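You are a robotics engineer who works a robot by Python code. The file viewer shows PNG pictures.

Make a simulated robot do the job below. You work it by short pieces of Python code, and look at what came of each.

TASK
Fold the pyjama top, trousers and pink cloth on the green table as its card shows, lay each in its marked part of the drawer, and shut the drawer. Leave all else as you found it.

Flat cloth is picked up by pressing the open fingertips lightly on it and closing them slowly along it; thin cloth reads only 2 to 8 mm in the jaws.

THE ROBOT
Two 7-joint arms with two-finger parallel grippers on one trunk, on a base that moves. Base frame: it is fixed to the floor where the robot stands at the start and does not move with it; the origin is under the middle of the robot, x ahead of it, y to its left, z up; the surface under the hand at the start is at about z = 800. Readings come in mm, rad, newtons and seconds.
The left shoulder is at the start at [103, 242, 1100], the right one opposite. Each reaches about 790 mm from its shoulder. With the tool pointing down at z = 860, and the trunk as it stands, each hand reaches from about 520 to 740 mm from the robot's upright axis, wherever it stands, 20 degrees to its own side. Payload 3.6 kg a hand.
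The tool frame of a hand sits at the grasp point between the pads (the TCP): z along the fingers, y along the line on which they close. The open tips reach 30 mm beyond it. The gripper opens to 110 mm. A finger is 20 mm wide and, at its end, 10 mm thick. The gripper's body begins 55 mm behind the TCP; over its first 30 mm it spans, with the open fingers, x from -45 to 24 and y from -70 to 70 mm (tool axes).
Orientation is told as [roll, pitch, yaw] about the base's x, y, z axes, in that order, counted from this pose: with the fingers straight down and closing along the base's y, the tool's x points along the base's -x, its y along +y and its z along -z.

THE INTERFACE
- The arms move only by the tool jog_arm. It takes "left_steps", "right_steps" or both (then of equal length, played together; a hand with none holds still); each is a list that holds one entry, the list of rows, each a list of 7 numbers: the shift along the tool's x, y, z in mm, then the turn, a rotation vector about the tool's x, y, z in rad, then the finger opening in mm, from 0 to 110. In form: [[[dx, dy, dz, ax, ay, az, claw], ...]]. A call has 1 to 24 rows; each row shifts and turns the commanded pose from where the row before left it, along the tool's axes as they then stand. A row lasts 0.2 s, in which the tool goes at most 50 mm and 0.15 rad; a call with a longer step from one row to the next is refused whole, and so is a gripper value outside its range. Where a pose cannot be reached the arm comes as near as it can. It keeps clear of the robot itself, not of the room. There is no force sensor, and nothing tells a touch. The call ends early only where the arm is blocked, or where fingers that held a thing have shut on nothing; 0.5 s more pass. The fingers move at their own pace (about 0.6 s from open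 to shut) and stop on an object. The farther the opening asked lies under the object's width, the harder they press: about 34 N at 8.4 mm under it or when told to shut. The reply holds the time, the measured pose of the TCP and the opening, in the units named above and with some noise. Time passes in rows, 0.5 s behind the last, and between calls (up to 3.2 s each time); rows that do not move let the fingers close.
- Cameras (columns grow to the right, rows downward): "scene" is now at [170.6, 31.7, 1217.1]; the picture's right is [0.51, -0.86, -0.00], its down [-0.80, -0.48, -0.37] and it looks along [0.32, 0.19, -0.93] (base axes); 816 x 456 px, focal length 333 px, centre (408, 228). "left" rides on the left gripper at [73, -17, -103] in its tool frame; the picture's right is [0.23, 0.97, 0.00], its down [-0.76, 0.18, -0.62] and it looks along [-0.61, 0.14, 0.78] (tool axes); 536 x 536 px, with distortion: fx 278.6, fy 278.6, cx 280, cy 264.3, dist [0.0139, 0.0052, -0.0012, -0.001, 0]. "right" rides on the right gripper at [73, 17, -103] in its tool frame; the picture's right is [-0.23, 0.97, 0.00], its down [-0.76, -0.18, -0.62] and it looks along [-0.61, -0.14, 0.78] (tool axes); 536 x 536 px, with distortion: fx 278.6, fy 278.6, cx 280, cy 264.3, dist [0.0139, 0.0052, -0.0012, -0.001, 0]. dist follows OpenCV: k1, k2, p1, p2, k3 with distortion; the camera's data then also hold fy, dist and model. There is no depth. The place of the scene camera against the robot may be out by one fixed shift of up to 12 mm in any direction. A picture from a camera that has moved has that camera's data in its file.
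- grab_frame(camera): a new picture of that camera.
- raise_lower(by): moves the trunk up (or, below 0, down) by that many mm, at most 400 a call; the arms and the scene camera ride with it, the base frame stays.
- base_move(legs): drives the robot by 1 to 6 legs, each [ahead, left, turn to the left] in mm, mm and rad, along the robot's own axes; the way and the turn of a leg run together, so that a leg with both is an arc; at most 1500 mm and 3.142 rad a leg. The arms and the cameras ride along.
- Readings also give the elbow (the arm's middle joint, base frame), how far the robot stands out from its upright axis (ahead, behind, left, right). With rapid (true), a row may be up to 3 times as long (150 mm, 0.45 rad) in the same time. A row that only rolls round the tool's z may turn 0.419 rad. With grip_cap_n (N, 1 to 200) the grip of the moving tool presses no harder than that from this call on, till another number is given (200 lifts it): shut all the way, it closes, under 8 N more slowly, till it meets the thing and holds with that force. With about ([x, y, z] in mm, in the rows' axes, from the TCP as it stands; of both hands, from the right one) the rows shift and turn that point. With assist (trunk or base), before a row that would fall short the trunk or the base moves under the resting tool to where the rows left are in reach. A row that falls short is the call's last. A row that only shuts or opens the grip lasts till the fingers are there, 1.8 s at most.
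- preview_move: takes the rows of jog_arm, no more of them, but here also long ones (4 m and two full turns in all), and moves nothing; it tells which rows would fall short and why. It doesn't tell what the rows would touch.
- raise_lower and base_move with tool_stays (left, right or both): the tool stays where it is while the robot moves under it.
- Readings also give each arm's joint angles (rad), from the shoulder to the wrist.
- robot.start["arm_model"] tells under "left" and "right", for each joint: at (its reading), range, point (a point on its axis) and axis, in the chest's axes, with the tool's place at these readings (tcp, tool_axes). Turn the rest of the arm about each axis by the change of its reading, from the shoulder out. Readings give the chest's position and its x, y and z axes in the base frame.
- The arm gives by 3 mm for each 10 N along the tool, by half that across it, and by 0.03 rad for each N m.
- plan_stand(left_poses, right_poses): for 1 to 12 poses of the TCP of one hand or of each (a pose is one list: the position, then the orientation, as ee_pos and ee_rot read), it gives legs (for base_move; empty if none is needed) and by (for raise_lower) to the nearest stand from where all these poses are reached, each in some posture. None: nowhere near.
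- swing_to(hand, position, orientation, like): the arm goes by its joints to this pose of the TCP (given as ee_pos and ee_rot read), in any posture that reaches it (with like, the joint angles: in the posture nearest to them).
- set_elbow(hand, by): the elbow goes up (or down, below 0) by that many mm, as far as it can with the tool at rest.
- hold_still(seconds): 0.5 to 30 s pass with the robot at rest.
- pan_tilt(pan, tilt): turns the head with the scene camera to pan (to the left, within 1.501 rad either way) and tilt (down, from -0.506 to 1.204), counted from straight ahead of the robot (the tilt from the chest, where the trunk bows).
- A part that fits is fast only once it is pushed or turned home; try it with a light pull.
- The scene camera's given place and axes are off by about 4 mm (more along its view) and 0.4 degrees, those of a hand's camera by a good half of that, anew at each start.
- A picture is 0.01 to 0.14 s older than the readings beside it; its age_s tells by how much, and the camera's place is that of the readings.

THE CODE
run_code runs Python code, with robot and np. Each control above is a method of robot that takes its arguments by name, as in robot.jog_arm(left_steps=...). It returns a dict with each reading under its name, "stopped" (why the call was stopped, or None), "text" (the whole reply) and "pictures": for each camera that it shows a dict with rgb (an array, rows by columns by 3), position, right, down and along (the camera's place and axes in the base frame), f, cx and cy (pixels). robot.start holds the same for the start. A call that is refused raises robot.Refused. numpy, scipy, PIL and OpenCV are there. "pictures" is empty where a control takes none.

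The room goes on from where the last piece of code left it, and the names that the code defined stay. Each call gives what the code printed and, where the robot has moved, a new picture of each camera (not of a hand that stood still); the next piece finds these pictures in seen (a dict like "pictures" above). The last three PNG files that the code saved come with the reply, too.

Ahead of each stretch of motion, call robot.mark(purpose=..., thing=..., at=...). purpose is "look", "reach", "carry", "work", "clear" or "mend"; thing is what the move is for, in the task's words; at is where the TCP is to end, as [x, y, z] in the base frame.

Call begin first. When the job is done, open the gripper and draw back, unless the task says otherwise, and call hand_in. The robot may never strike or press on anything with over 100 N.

Request:
begin()

```text
The code runs in /workdir/runs/start0.
time: 0.0
left_ee_pos: [428.1, 402.1, 922.8]
left_ee_rot: [-0.007, -0.002, 0.0]
left_opening: 109.9
left_joint angles: [-0.169, 2.016, 0.19, 2.047, 2.241, -1.388, 0.946]
left_elbow: [184.1, 521.0, 1216.0]
right_ee_pos: [413.5, -26.1, 935.5]
right_ee_rot: [0.002, 0.009, -0.007]
right_opening: 109.9
right_joint angles: [1.881, 0.332, -1.564, 1.976, -2.098, 1.909, -2.107]
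right_elbow: [406.0, -316.0, 1123.1]
trunk travel left (down, up): [-217.0, 546.0]
robot x, y, heading: [-1.6, -2.8, 0.001]
stands out: [490.0, 270.0, 600.0, 370.0]
chest position: [83.9, 0.3, 1104.0]
chest axes: [[0.9727, 0.0, -0.232], [0.0, 1.0, -0.0002], [0.232, 0.0002, 0.9727]]
head pan, tilt: [0.539, 1.194]
at 0 s; pictures: scene, right, left
```

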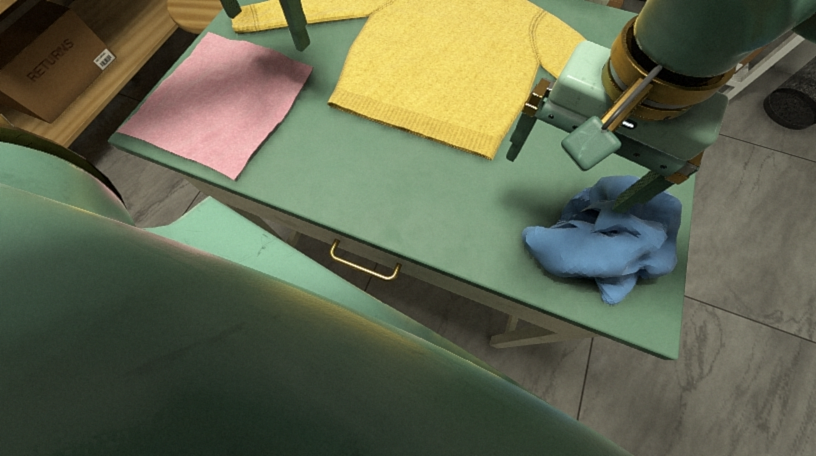

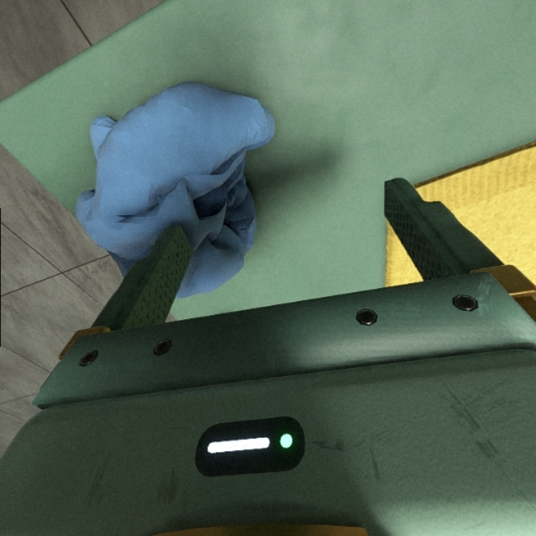

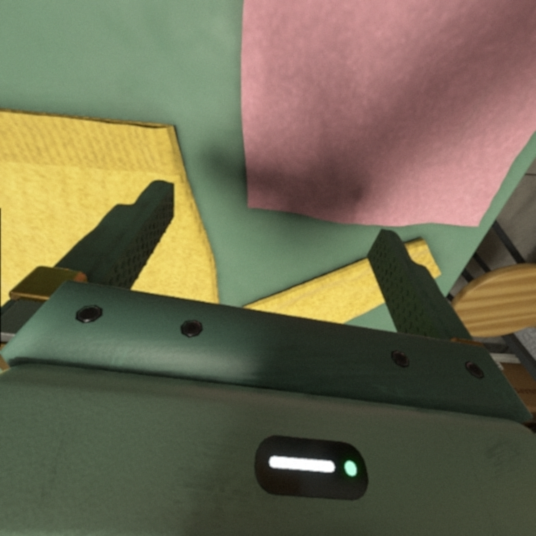

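```python
import json
from PIL import Image
s=robot.start
for k,v in s.items():
    if k not in('pictures','text'): print(k,v)
for k,v in s['pictures'].items():
    print(k,{a:b for a,b in v.items() if a!='rgb'})
print([x for x in dir(robot) if not x.startswith('_')])
robot.mark(purpose="look",thing="card on the green table",at=s['right_ee_pos'])
r=robot.pan_tilt(pan=0.45,tilt=0.65)
print(r['text'])
```

```text
stopped None
time 0.0
left_ee_pos [428.1, 402.1, 922.8]
left_ee_rot [-0.007, -0.002, 0.0]
left_opening 109.9
left_joint angles [-0.169, 2.016, 0.19, 2.047, 2.241, -1.388, 0.946]
left_elbow [184.1, 521.0, 1216.0]
right_ee_pos [413.5, -26.1, 935.5]
right_ee_rot [0.002, 0.009, -0.007]
right_opening 109.9
right_joint angles [1.881, 0.332, -1.564, 1.976, -2.098, 1.909, -2.107]
right_elbow [406.0, -316.0, 1123.1]
trunk travel left (down, up) [-217.0, 546.0]
robot x, y, heading [-1.6, -2.8, 0.001]
stands out [490.0, 270.0, 600.0, 370.0]
chest position [83.9, 0.3, 1104.0]
chest axes [[0.9727, 0.0, -0.232], [0.0, 1.0, -0.0002], [0.232, 0.0002, 0.9727]]
head pan, tilt [0.539, 1.194]
arm_model {'left': {'at': [-0.1686, 2.01516, 0.19094, 2.04675, 2.24153, -1.38684, 0.94562], 'range': [[-1.15192, 2.96706], [-0.40143, 2.56563], [-2.56563, 2.56563], [0.03491, 2.51327], [-2.86234, 2.86234], [-2.86234, 2.86234], [-3.00197, 3.00197]], 'point': [[19.3, 173.5, 0.2], [19.3, 241.5, 0.2], [26.0, 326.0, 39.9], [70.8, 520.8, 132.6], [164.6, 498.3, 126.1], [331.6, 403.1, 88.9], [344.5, 402.7, 35.4]], 'axis': [[0.0, -1.0, -0.0002], [0.9859, 0.0001, -0.1673], [-0.0719, -0.9028, -0.4239], [0.0388, 0.4222, -0.9057], [-0.8529, 0.4862, 0.1901], [-0.8006, -0.503, 0.3255], [-0.2337, 0.0067, 0.9723]], 'slides': [False, False, False, False, False, False, False], 'tcp': [376.0, 401.8, -95.8], 'tool_axes':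 [[-0.9723, 0.0005, -0.2337], [0.0021, 1.0, -0.0064], [0.2337, -0.0067, -0.9723]]}, 'right': {'at': [1.88164, 0.33249, -1.56294, 1.97519, -2.09806, 1.91009, -2.10661], 'range': [[-1.15192, 2.96706], [-0.40143, 2.56563], [-2.56563, 2.56563], [0.03491, 2.51327], [-2.86234, 2.86234], [-2.86234, 2.86234], [-3.00197, 3.00197]], 'point': [[19.3, -173.9, 0.1], [19.3, -241.9, 0.1], [103.5, -272.4, 27.2], [309.0, -316.2, 93.6], [330.2, -222.2, 101.2], [316.4, -26.8, 98.3], [328.7, -26.7, 44.7]], 'axis': [[0.0, -1.0, -0.0002], [0.3064, 0.0002, -0.9519], [0.8998, -0.3264, 0.2895], [-0.3088, -0.0075, 0.9511], [-0.0706, 0.9974, -0.015], [-0.6106, 0.4484, -0.6528], [0.2241, 0.0018, -0.9746]], 'slides': [False, False, False, False, False, False, False], 'tcp': [358.9, -26.5, -86.9], 'tool_axes': [[-0.9745, 0.0073, -0.2241], [0.0067, 1.0, 0.0034], [0.2241, 0.0018, -0.9746]]}}
scene {'position': array([ 170.6,   31.7, 1217.1]), 'right': array([ 5.141e-01, -8.577e-01, -2.000e-04]), 'down': array([-0.7976, -0.4781, -0.3677]), 'along': array([ 0.3153,  0.1892, -0.9299]), 'f': 332.7, 'cx': 408.0, 'cy': 228.0, 'age_s': 0.046}
right {'position': array([ 341. ,   -8.5, 1038.4]), 'right': array([ 0.2343,  0.9722, -0.0014]), 'down': array([ 0.7651, -0.1836,  0.6172]), 'along': array([ 0.5997, -0.1457, -0.7868]), 'f': 278.6, 'cx': 280.0, 'cy': 264.3, 'fy': 278.6, 'dist': array([ 0.0139,  0.0052, -0.0012, -0.001 ,  0.    ]), 'model': 'radial', 'age_s': 0.027}
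left {'position': array([ 353.7,  386.3, 1025.8]), 'right': array([-0.2267,  0.9739, -0.0084]), 'down': array([0.7604, 0.1824, 0.6234]), 'along': array([ 0.6087,  0.135 , -0.7819]), 'f': 278.6, 'cx': 280.0, 'cy': 264.3, 'fy': 278.6, 'dist': array([ 0.0139,  0.0052, -0.0012, -0.001 ,  0.    ]), 'model': 'radial', 'age_s': 0.048}
['Refused', 'start']
time: 1.4
left_ee_pos: [428.1, 402.1, 922.8]
left_ee_rot: [-0.007, -0.002, 0.0]
left_opening: 109.9
left_joint angles: [-0.169, 2.016, 0.19, 2.047, 2.241, -1.388, 0.946]
left_elbow: [184.1, 521.0, 1216.0]
right_ee_pos: [413.5, -26.1, 935.5]
right_ee_rot: [0.002, 0.009, -0.007]
right_opening: 109.9
right_joint angles: [1.881, 0.332, -1.564, 1.976, -2.098, 1.909, -2.107]
right_elbow: [406.0, -316.0, 1123.1]
trunk travel left (down, up): [-217.0, 546.0]
robot x, y, heading: [-1.6, -2.8, 0.001]
stands out: [490.0, 270.0, 600.0, 370.0]
chest position: [83.9, 0.3, 1104.0]
chest axes: [[0.9727, 0.0, -0.232], [0.0, 1.0, -0.0002], [0.232, 0.0002, 0.9727]]
head pan, tilt: [0.452, 0.649]
at 1 s; pictures: scene
```

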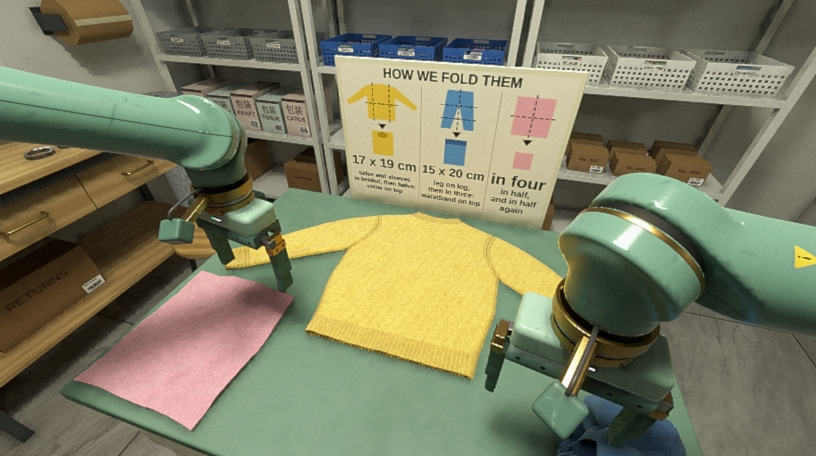

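```python
import cv2, os
P0=robot.start['pictures']
P1=dict(seen)
def save(a,name,scale=1,box=None):
    if isinstance(a,dict): a=a['rgb']
    if box is not None: a=a[box[1]:box[3],box[0]:box[2]]
    if scale!=1: a=cv2.resize(np.ascontiguousarray(a),None,fx=scale,fy=scale,interpolation=cv2.INTER_CUBIC)
    Image.fromarray(np.asarray(a).astype(np.uint8)).save(name)
fr=[robot.grab_frame(camera='scene') for i in range(6)]
print(fr[0].keys())
A=np.mean([f['pictures']['scene']['rgb'] for f in fr],axis=0)
print({a:b for a,b in fr[0]['pictures']['scene'].items() if a!='rgb'})
save(A,'card.png',5,(325,45,600,240))
```

```text
dict_keys(['stopped', 'text', 'taken', 'pictures'])
{'position': array([ 205.6,   42.7, 1261.3]), 'right': array([ 4.361e-01, -8.999e-01, -1.000e-04]), 'down': array([-0.5448, -0.2639, -0.796 ]), 'along': array([ 0.7163,  0.3472, -0.6053]), 'f': 332.7, 'cx': 408.0, 'cy': 228.0, 'age_s': 0.036}
at 1 s; pictures: card.png
```

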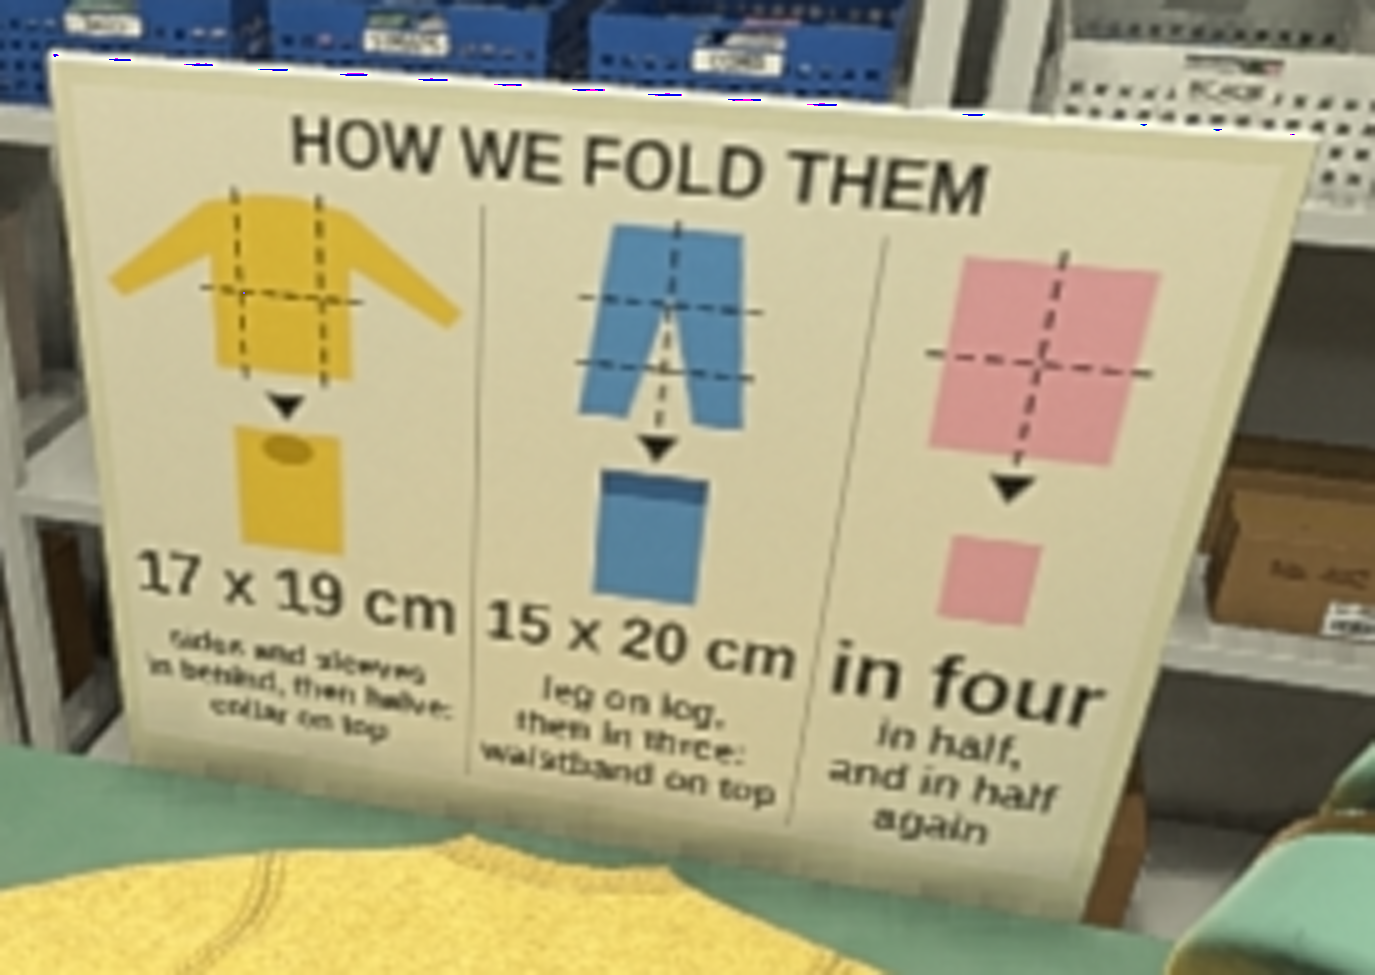

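```python
from scipy.spatial.transform import Rotation as Rot
def ray(c,u,v):
    if 'dist' in c and c['dist'] is not None:
        K=np.array([[c['f'],0,c['cx']],[0,c.get('fy',c['f']),c['cy']],[0,0,1.]])
        p=cv2.undistortPoints(np.array([[[u,v]]],float),K,np.array(c['dist']))[0,0]
    else: p=[(u-c['cx'])/c['f'],(v-c['cy'])/c['f']]
    return np.array(c['right'])*p[0]+np.array(c['down'])*p[1]+np.array(c['along'])
def px(c,u,v,z=800):
    d=ray(c,u,v);o=np.array(c['position']);return o+d*(z-o[2])/d[2]
def proj(c,P):
    P=np.asarray(P,float);d=P-np.array(c['position'])
    Z=d@np.array(c['along']);Z=np.where(Z<1,1e-3,Z)
    x=d@np.array(c['right'])/Z;y=d@np.array(c['down'])/Z
    if 'dist' in c and c['dist'] is not None:
        k1,k2,p1,p2,k3=c['dist'];r2=np.minimum(x*x+y*y,1e4);g=1+k1*r2+k2*r2*r2
        x,y=x*g+2*p1*x*y+p2*(r2+2*x*x),y*g+p1*(r2+2*y*y)+2*p2*x*y
    return np.stack([c['cx']+c['f']*x,c['cy']+c['f']*y],-1)
def tri(obs):
    A=np.zeros((3,3));b=np.zeros(3)
    for c,u,v in obs:
        d=ray(c,u,v);d/=np.linalg.norm(d);M=np.eye(3)-np.outer(d,d);A+=M;b+=M@np.array(c['position'])
    p=np.linalg.solve(A,b)
    return p,[np.round(proj(c,p)-[u,v],1) for c,u,v in obs]
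def ortho(c,z=800,xr=(0,1000),yr=(-500,800),s=1.0,grid=50,name=None):
    xs=np.arange(xr[1],xr[0],-1/s);ys=np.arange(yr[1],yr[0],-1/s)
    X,Y=np.meshgrid(xs,ys,indexing='ij')
    uv=proj(c,np.stack([X,Y,np.full_like(X,z)],-1)).astype(np.float32)
    im=cv2.remap(np.clip(np.asarray(c['rgb']),0,255).astype(np.uint8),np.clip(uv[...,0],-9,9999),np.clip(uv[...,1],-9,9999),cv2.INTER_CUBIC)
    if grid:
        ov=im.copy()
        for x in range(int(np.ceil(xr[0]/grid)*grid),xr[1],grid):
            r=int((xr[1]-x)*s);cv2.line(ov,(0,r),(im.shape[1],r),(255,255,255),1)
        for y in range(int(np.ceil(yr[0]/grid)*grid),yr[1],grid):
            q=int((yr[1]-y)*s);cv2.line(ov,(q,0),(q,im.shape[0]),(255,255,255),1)
        im=cv2.addWeighted(ov,0.25,im,0.75,0)
        for x in range(int(np.ceil(xr[0]/grid)*grid),xr[1],grid):
            cv2.putText(im,str(x),(2,int((xr[1]-x)*s)+4),0,0.4,(255,0,0),1)
        for y in range(int(np.ceil(yr[0]/grid)*grid),yr[1],grid):
            cv2.putText(im,str(y),(int((yr[1]-y)*s)-12,12),0,0.4,(255,0,0),1)
    if name: Image.fromarray(im).save(name)
    return im
S1=dict(fr[0]['pictures']['scene']);S1['rgb']=A
ortho(P0['scene'],name='o0.png');ortho(S1,name='o1.png')
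print(tri([(P0['scene'],329,103),(S1,306,330),(P0['left'],174,125)]))
print(tri([(P0['scene'],312,66),(S1,293,294),(P0['left'],248,207)]))
print(tri([(P0['scene'],208,32),(S1,200,270),(P0['left'],479,225)]))
print(tri([(P0['scene'],236,180),(S1,191,430)]))
```

```text
(array([418.81427581, 323.32017992, 817.51056448]), [array([-1.7, -0.5]), array([-0.3,  2.6]), array([-1.7,  6.3])])
(array([461.36745868, 383.3071408 , 826.75609437]), [array([-1. , -1.7]), array([0.1, 2.8]), array([-0.4,  3.2])])
(array([426.64790121, 559.75383575, 838.96718637]), [array([-0.8, -2.5]), array([1.2, 2.5]), array([2.9, 0.6])])
(array([251.14680382, 381.25311704, 782.6038261 ]), [array([-1.4, -0.1]), array([ 1.7, -0.2])])
at 1 s; pictures: o0.png, o1.png
```

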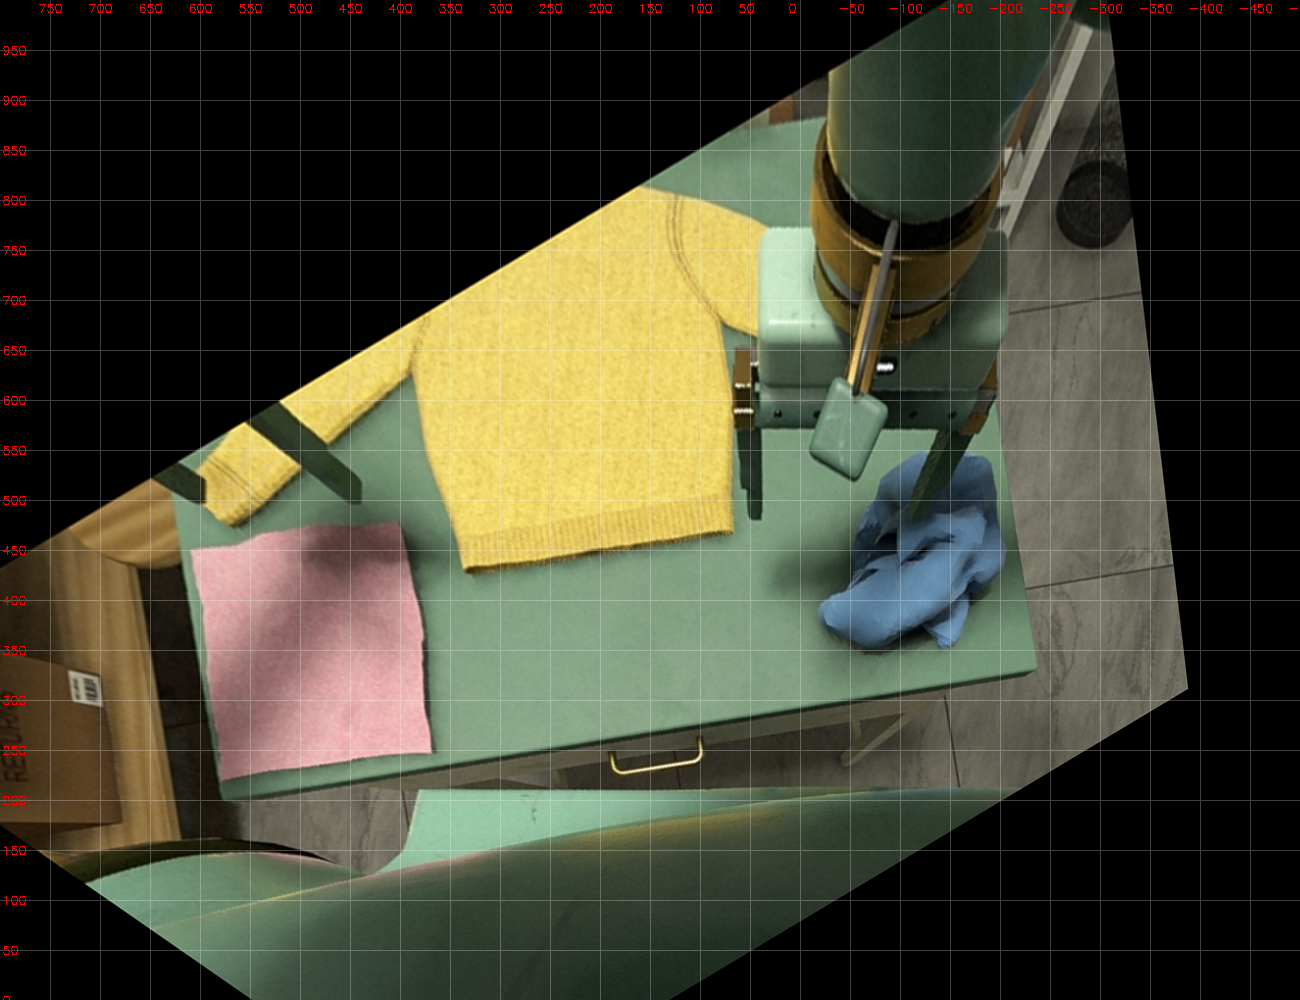

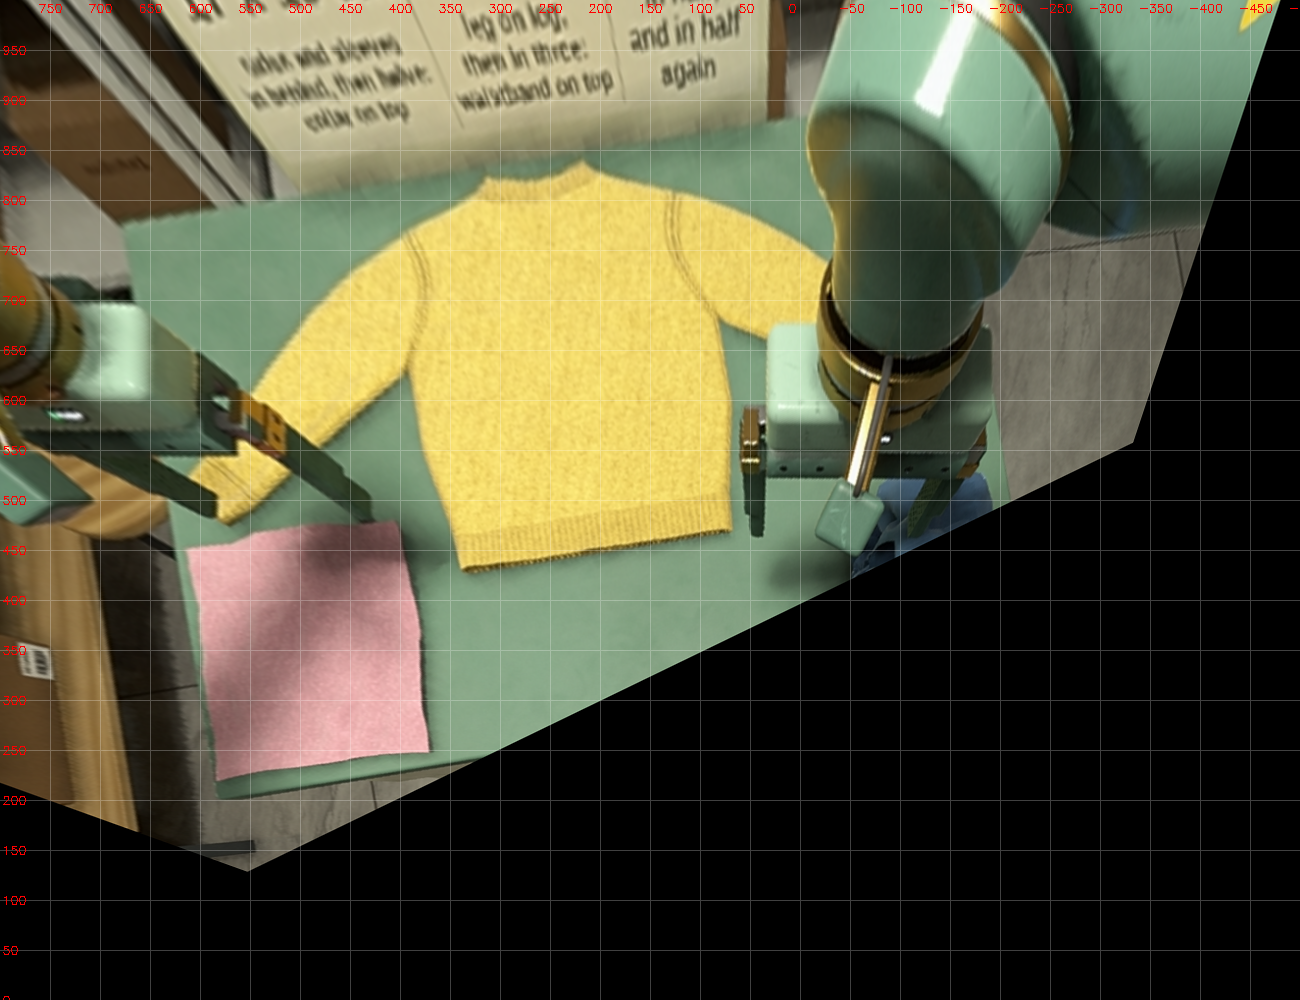

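```python
ortho(P0['left'],xr=(200,700),yr=(100,700),s=1.5,name='ol.png');ortho(P0['right'],xr=(200,700),yr=(-350,250),s=1.5,name='or.png')
save(P0['scene'],'s0.png',2)
```

```text
at 1 s; pictures: ol.png, or.png, s0.png
```

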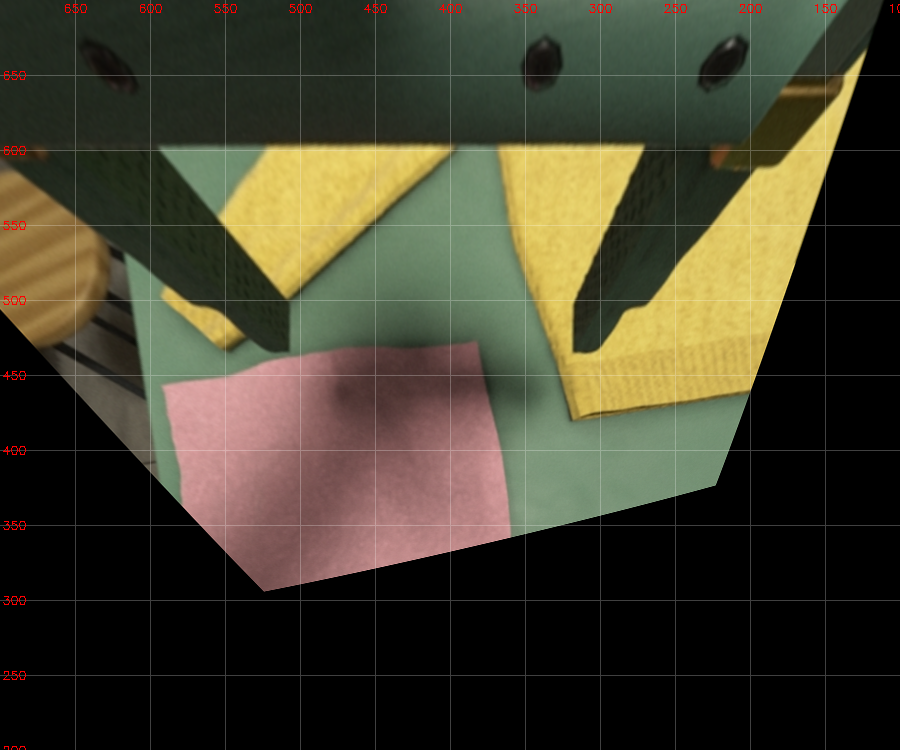

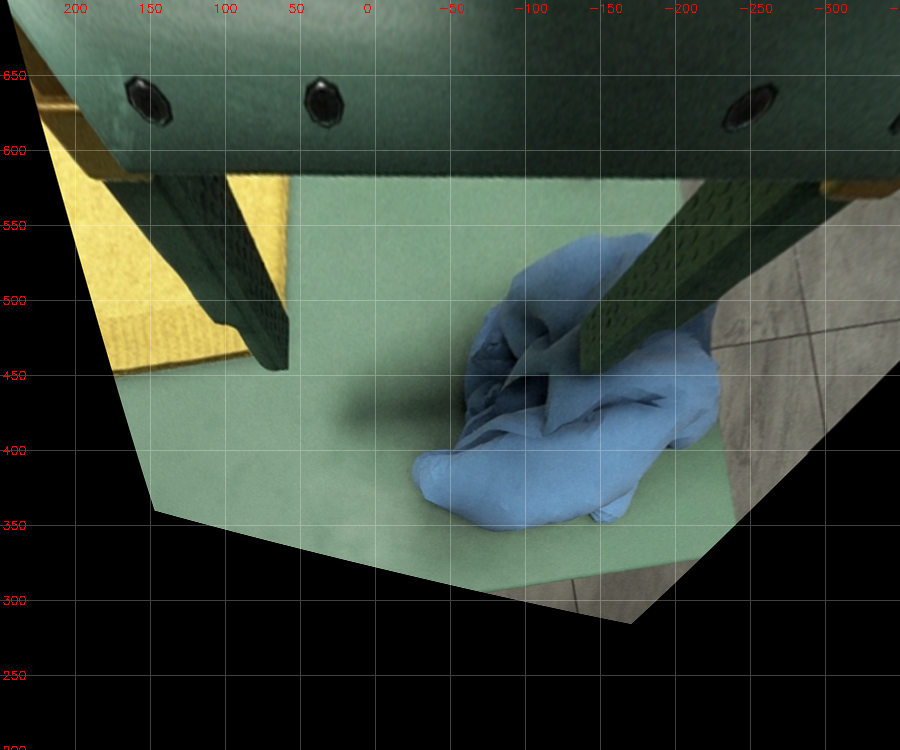

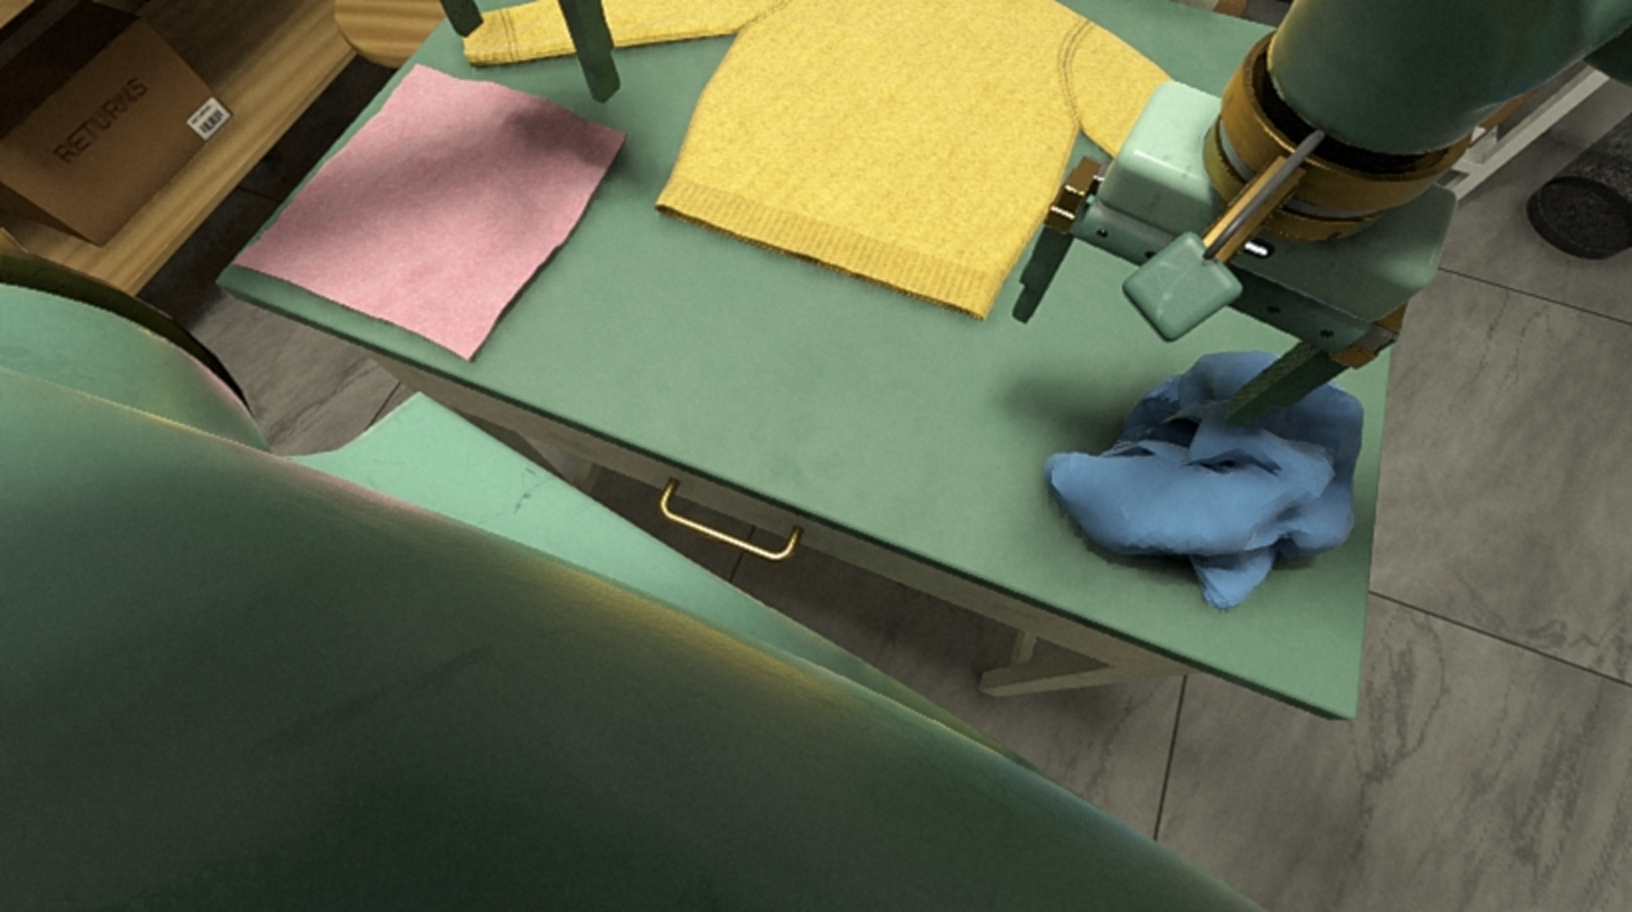

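```python
R0=np.diag([-1.,1,-1])
def Rm(rpy): return Rot.from_euler('xyz',rpy).as_matrix()@R0
def rpy(R): return Rot.from_matrix(R@R0).as_euler('xyz')
def tips(st,h):
    p=np.array(st[h+'_ee_pos']);R=Rm(st[h+'_ee_rot']);o=st[h+'_opening']/2
    out=[]
    for sg in(1,-1):
        out.append([p+R@np.array([a,sg*(o+b),30]) for a,b in((10,0),(10,10),(-10,10),(-10,0))])
    return np.array(out)
def crop(c,box,sc,pts=[],polys=[]):
    a=np.clip(np.asarray(c['rgb']),0,255).astype(np.uint8)[box[1]:box[3],box[0]:box[2]]
    a=cv2.resize(np.ascontiguousarray(a),None,fx=sc,fy=sc,interpolation=cv2.INTER_CUBIC)
    for P in polys:
        q=(proj(c,P)+0.5-np.array(box[:2]))*sc
        cv2.polylines(a,[np.round(q).astype(np.int32)],True,(255,0,0),1)
    for P in pts:
        q=(proj(c,P)+0.5-np.array(box[:2]))*sc;cv2.circle(a,tuple(int(x) for x in np.round(q)),3,(255,0,0),-1)
    return a
pl=list(tips(s,'left'))+list(tips(s,'right'))
Image.fromarray(np.vstack([crop(P0['scene'],(200,0,360,70),8,polys=pl),crop(P0['scene'],(490,130,650,230),8,polys=pl)])).save('a.png')
Image.fromarray(np.vstack([crop(S1,(190,230,350,310),8,polys=pl),crop(S1,(470,360,630,456),8,polys=pl)])).save('b.png')
Image.fromarray(np.vstack([crop(P0['left'],(120,150,440,280),4,polys=pl),crop(P0['right'],(120,150,440,280),4,polys=pl)])).save('c.png')
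```

```text
at 1 s; pictures: a.png, b.png, c.png
```

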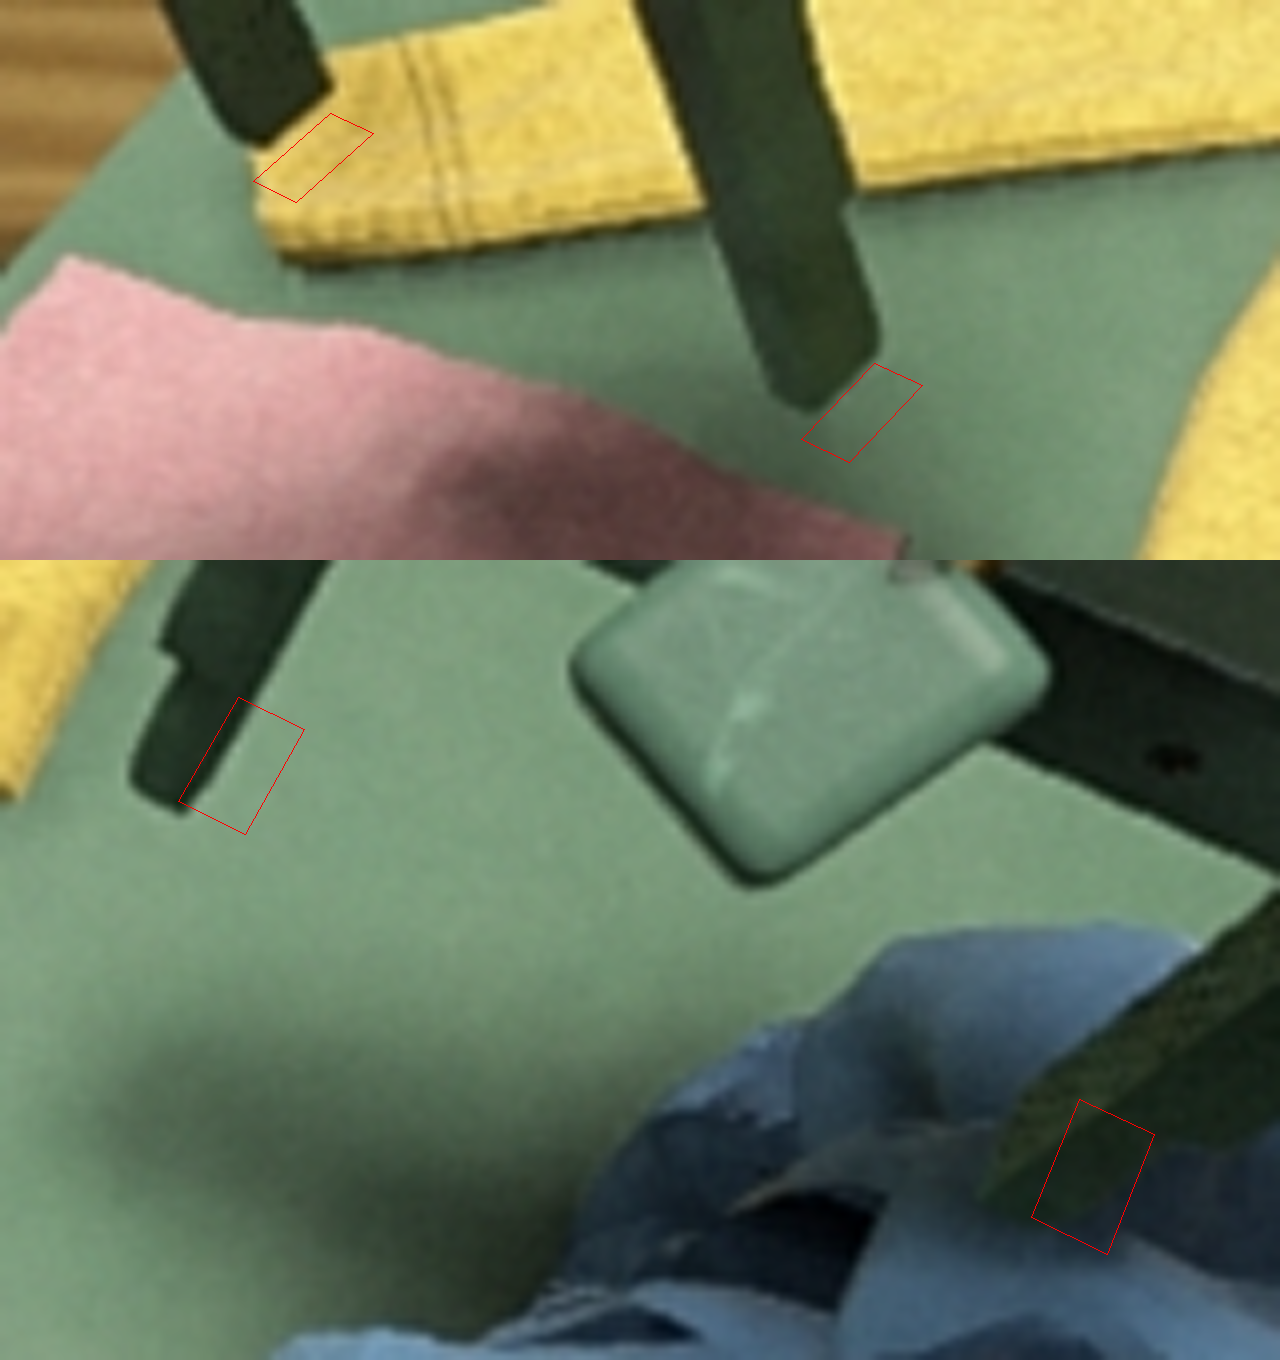

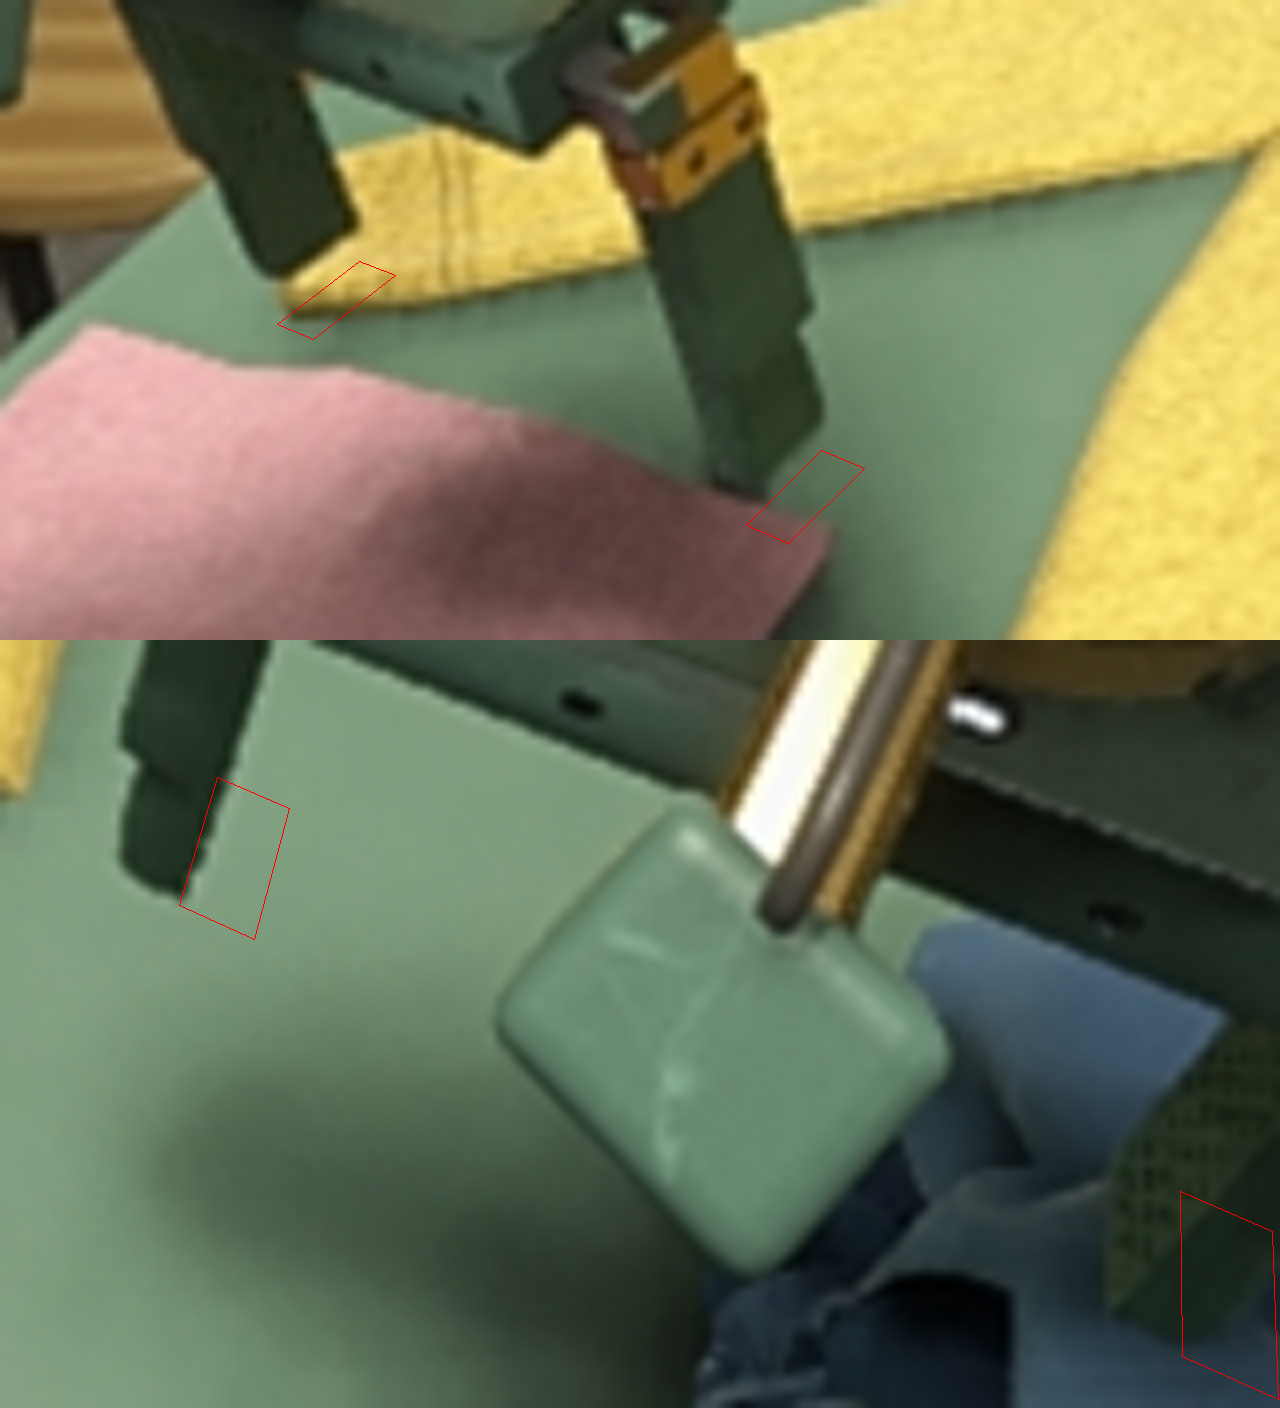

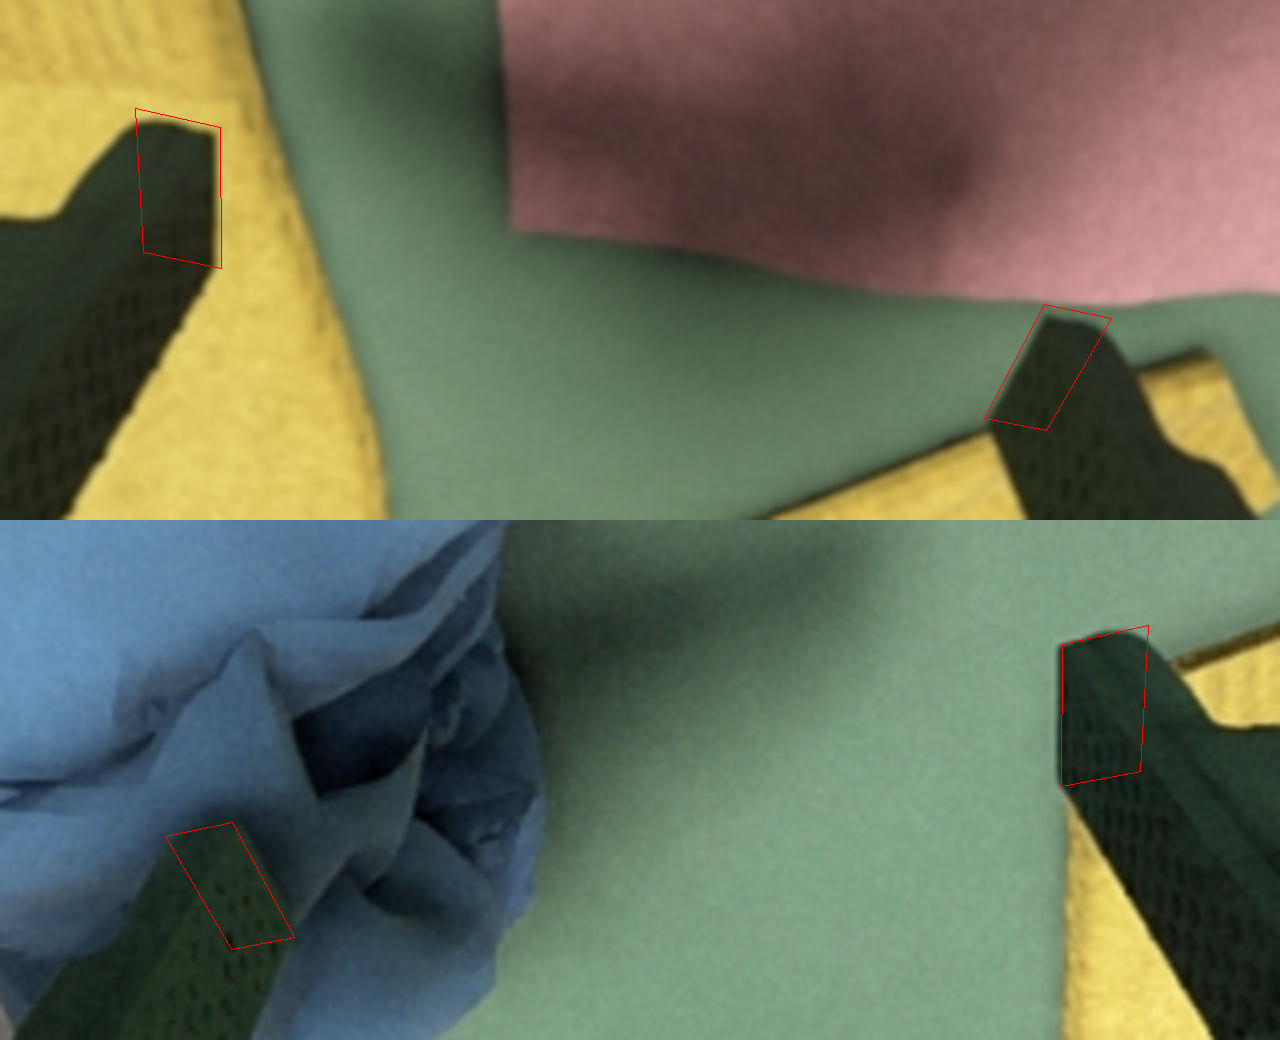

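```python
from scipy.optimize import least_squares
def corr(c,x):
    c=dict(c);B=np.array([c['right'],c['down'],c['along']]).T
    B2=B@Rot.from_rotvec(x[3:6]).as_matrix()
    c['position']=np.array(c['position'])+x[:3]+B@x[6:9];c['right'],c['down'],c['along']=B2.T;return c
TL,TR=tips(s,'left'),tips(s,'right')
f8=lambda b,u,v:(b[0]+u/8-.5,b[1]+v/8-.5)
tipobs=[(P0['scene'],TL[0,0],f8((200,0),265,150)),(P0['scene'],TL[0,3],f8((200,0),335,90)),
(P0['scene'],TR[0,0],f8((490,130),186,256)),(P0['scene'],TR[1,0],f8((490,130),976,640)),
(S1,TL[0,0],f8((190,230),280,283)),(S1,TL[0,3],f8((190,230),360,228)),(S1,TR[0,0],f8((470,360),183,257)),(S1,TR[1,0],f8((470,360),1110,670))]
tabobs=[(P0['left'],(247.7,207.5),P0['scene'],(312.8,66.5)),(P0['left'],(247.7,207.5),S1,(294.3,295.4)),
(P0['left'],(479,225.5),P0['scene'],(208,31.3)),(P0['left'],(479,225.5),S1,(200.7,269.8)),
(P0['left'],(174.5,125),P0['scene'],(327.5,104)),(P0['left'],(174.5,125),S1,(305,330))]
def res(x):
    r=[]
    for c,P,uv in tipobs: r+=list((proj(corr(c,x),P)-uv)/1.5)
    for ch,a,c,b in tabobs: r+=list((proj(corr(c,x),px(ch,*a,z=x[9]))-b)/1.5)
    r+=list(x[:3]/8)+list(x[3:6]/0.006)+list(x[6:9]/3)
    return np.array(r)
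o=least_squares(res,np.r_[np.zeros(9),800.]);print(o.x.round(4),res(o.x).round(1))
CAL=o.x[:9].copy()
AM=s['arm_model']
def chest(st): return np.array(st['chest position']),np.array(st['chest axes']).T
def fk(h,q,ch):
    m=AM[h];T=np.eye(4);pts=[];axs=[]
    for i in range(7):
        a=np.array(m['axis'][i]);a=a/np.linalg.norm(a);p=np.array(m['point'][i])
        pts.append(T[:3,:3]@p+T[:3,3]);axs.append(T[:3,:3]@a)
        R=Rot.from_rotvec(a*(q[i]-m['at'][i])).as_matrix();E=np.eye(4);E[:3,:3]=R;E[:3,3]=p-R@p;T=T@E
    p=T[:3,:3]@np.array(m['tcp'])+T[:3,3];R=T[:3,:3]@np.array(m['tool_axes']).T
    cp,cR=ch
    return cp+cR@p,cR@R,np.array(pts)@cR.T+cp,np.array(axs)@cR.T
for h in('left','right'):
    p,R,pts,ax=fk(h,s[h+'_joint angles'],chest(s));print(p.round(1),rpy(R).round(3));print(pts.round())
```

```text
[ 4.348800e+00 -4.811500e+00 -3.581400e+00 -8.100000e-03 -1.600000e-03
 -6.700000e-03  1.342700e+00  1.323000e+00 -3.861100e+00  8.063208e+02] [-0.3  0.5  0.4 -0.3  1.  -0.8  0.2 -0.4 -0.   0.7  0.2  0.1  0.5 -0.3
 -0.7  0.   1.   0.1  0.6  0.4 -0.  -0.4 -0.   0.1 -1.3  0.1 -1.4  1.4
  0.5 -0.6 -0.4 -1.3 -0.3 -1.1  0.4  0.4 -1.3]
[427.1 402.4 923.2] [-0.005 -0.    -0.001]
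[[ 103.  174. 1100.]
 [ 103.  242. 1100.]
 [ 118.  326. 1137.]
 [ 184.  521. 1217.]
 [ 273.  499. 1188.]
 [ 427.  403. 1113.]
 [ 427.  403. 1058.]]
[412.4 -26.1 935.7] [ 0.001  0.009 -0.005]
[[ 103. -174. 1100.]
 [ 103. -242. 1100.]
 [ 191. -272. 1106.]
 [ 406. -316. 1123.]
 [ 429. -222. 1126.]
 [ 414.  -26. 1126.]
 [ 414.  -26. 1071.]]
at 1 s; pictures: none, as the robot has not moved
```

```python
def snap(cam='scene',n=3):
    fs=[robot.grab_frame(camera=cam)['pictures'][cam] for i in range(n)]
    c=dict(fs[-1]);c['rgb']=np.mean([f['rgb'] for f in fs],axis=0).astype(np.uint8)
    c['raw']={k:c[k] for k in('position','right','down','along')}
    return corr(c,CAL) if cam=='scene' else c
robot.mark(purpose="look",thing="pyjama top and the room round the table",at=s['right_ee_pos'])
st=robot.pan_tilt(pan=-0.6,tilt=0.9)
S2=snap()
c0=corr(P0['scene'],CAL);c1=corr(S1,CAL)
for c,u,v in[(c0,108.5,141),(c0,678,357),(c1,61,391),(c1,289,187.5)]: print(px(c,u,v,802).round(1))
```

```text
[197.2 559.1 802. ]
[ 336.3 -244.4  802. ]
[199.3 558.1 802. ]
[755.3 654.4 802. ]
at 3 s; pictures: scene
```

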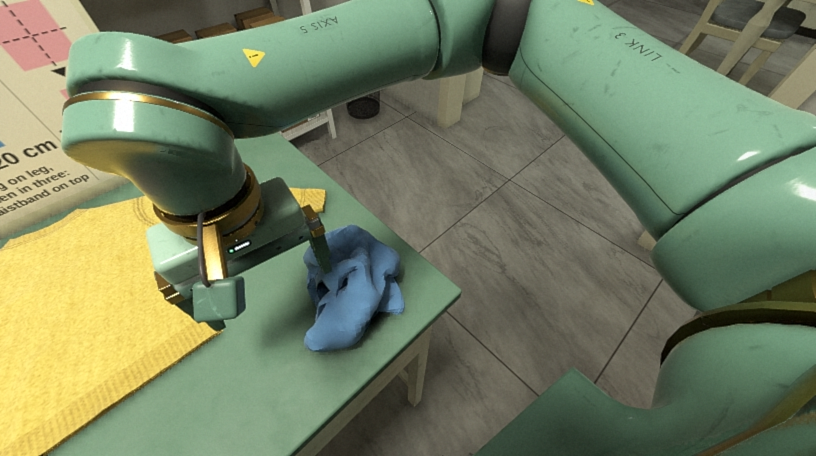

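```python
TH=0.170;TO=np.array([267,157.5,0]);ZT=802.
RT=Rot.from_euler('z',TH).as_matrix()
def W(p): return np.asarray(p,float)@RT.T+TO
def T(p): return (np.asarray(p,float)-TO)@RT
def pt(c,u,v,z=None): return T(px(c,u,v,ZT if z is None else z))
def orthoT(c,z=None,ur=(-60,620),vr=(-460,460),s=1.5,grid=50,name=None,marks=[]):
    z=ZT+3 if z is None else z
    us=np.arange(ur[1],ur[0],-1/s);vs=np.arange(vr[1],vr[0],-1/s)
    U,V=np.meshgrid(us,vs,indexing='ij')
    uv=proj(c,W(np.stack([U,V,np.full_like(U,z)],-1))).astype(np.float32)
    im=cv2.remap(np.clip(np.asarray(c['rgb']),0,255).astype(np.uint8),np.clip(uv[...,0],-9,9999),np.clip(uv[...,1],-9,9999),cv2.INTER_CUBIC)
    if grid:
        ov=im.copy()
        gu=range(int(np.ceil(ur[0]/grid)*grid),int(ur[1]),grid);gv=range(int(np.ceil(vr[0]/grid)*grid),int(vr[1]),grid)
        for x in gu: r=int((ur[1]-x)*s);cv2.line(ov,(0,r),(im.shape[1],r),(255,255,255),1)
        for y in gv: q=int((vr[1]-y)*s);cv2.line(ov,(q,0),(q,im.shape[0]),(255,255,255),1)
        im=cv2.addWeighted(ov,0.25,im,0.75,0)
        for x in gu: cv2.putText(im,str(x),(2,int((ur[1]-x)*s)+4),0,0.45,(255,0,0),1)
        for y in gv: cv2.putText(im,str(y),(int((vr[1]-y)*s)-14,12),0,0.45,(255,0,0),1)
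    for m in marks: cv2.circle(im,(int((vr[1]-m[1])*s),int((ur[1]-m[0])*s)),4,(255,0,0),-1)
    if name: Image.fromarray(im).save(name)
    return im
orthoT(c1,name='a.png');orthoT(S2,name='b.png');orthoT(c0,name='c.png')
print(T([0,0,0]),T(s['left_ee_pos']),T(s['right_ee_pos']))
```

```text
[-289.79735274 -110.05791359    0.        ] [200.15970853 213.81875755 922.8       ] [ 113.32628906 -205.73857734  935.5       ]
at 3 s; pictures: a.png, b.png, c.png
```

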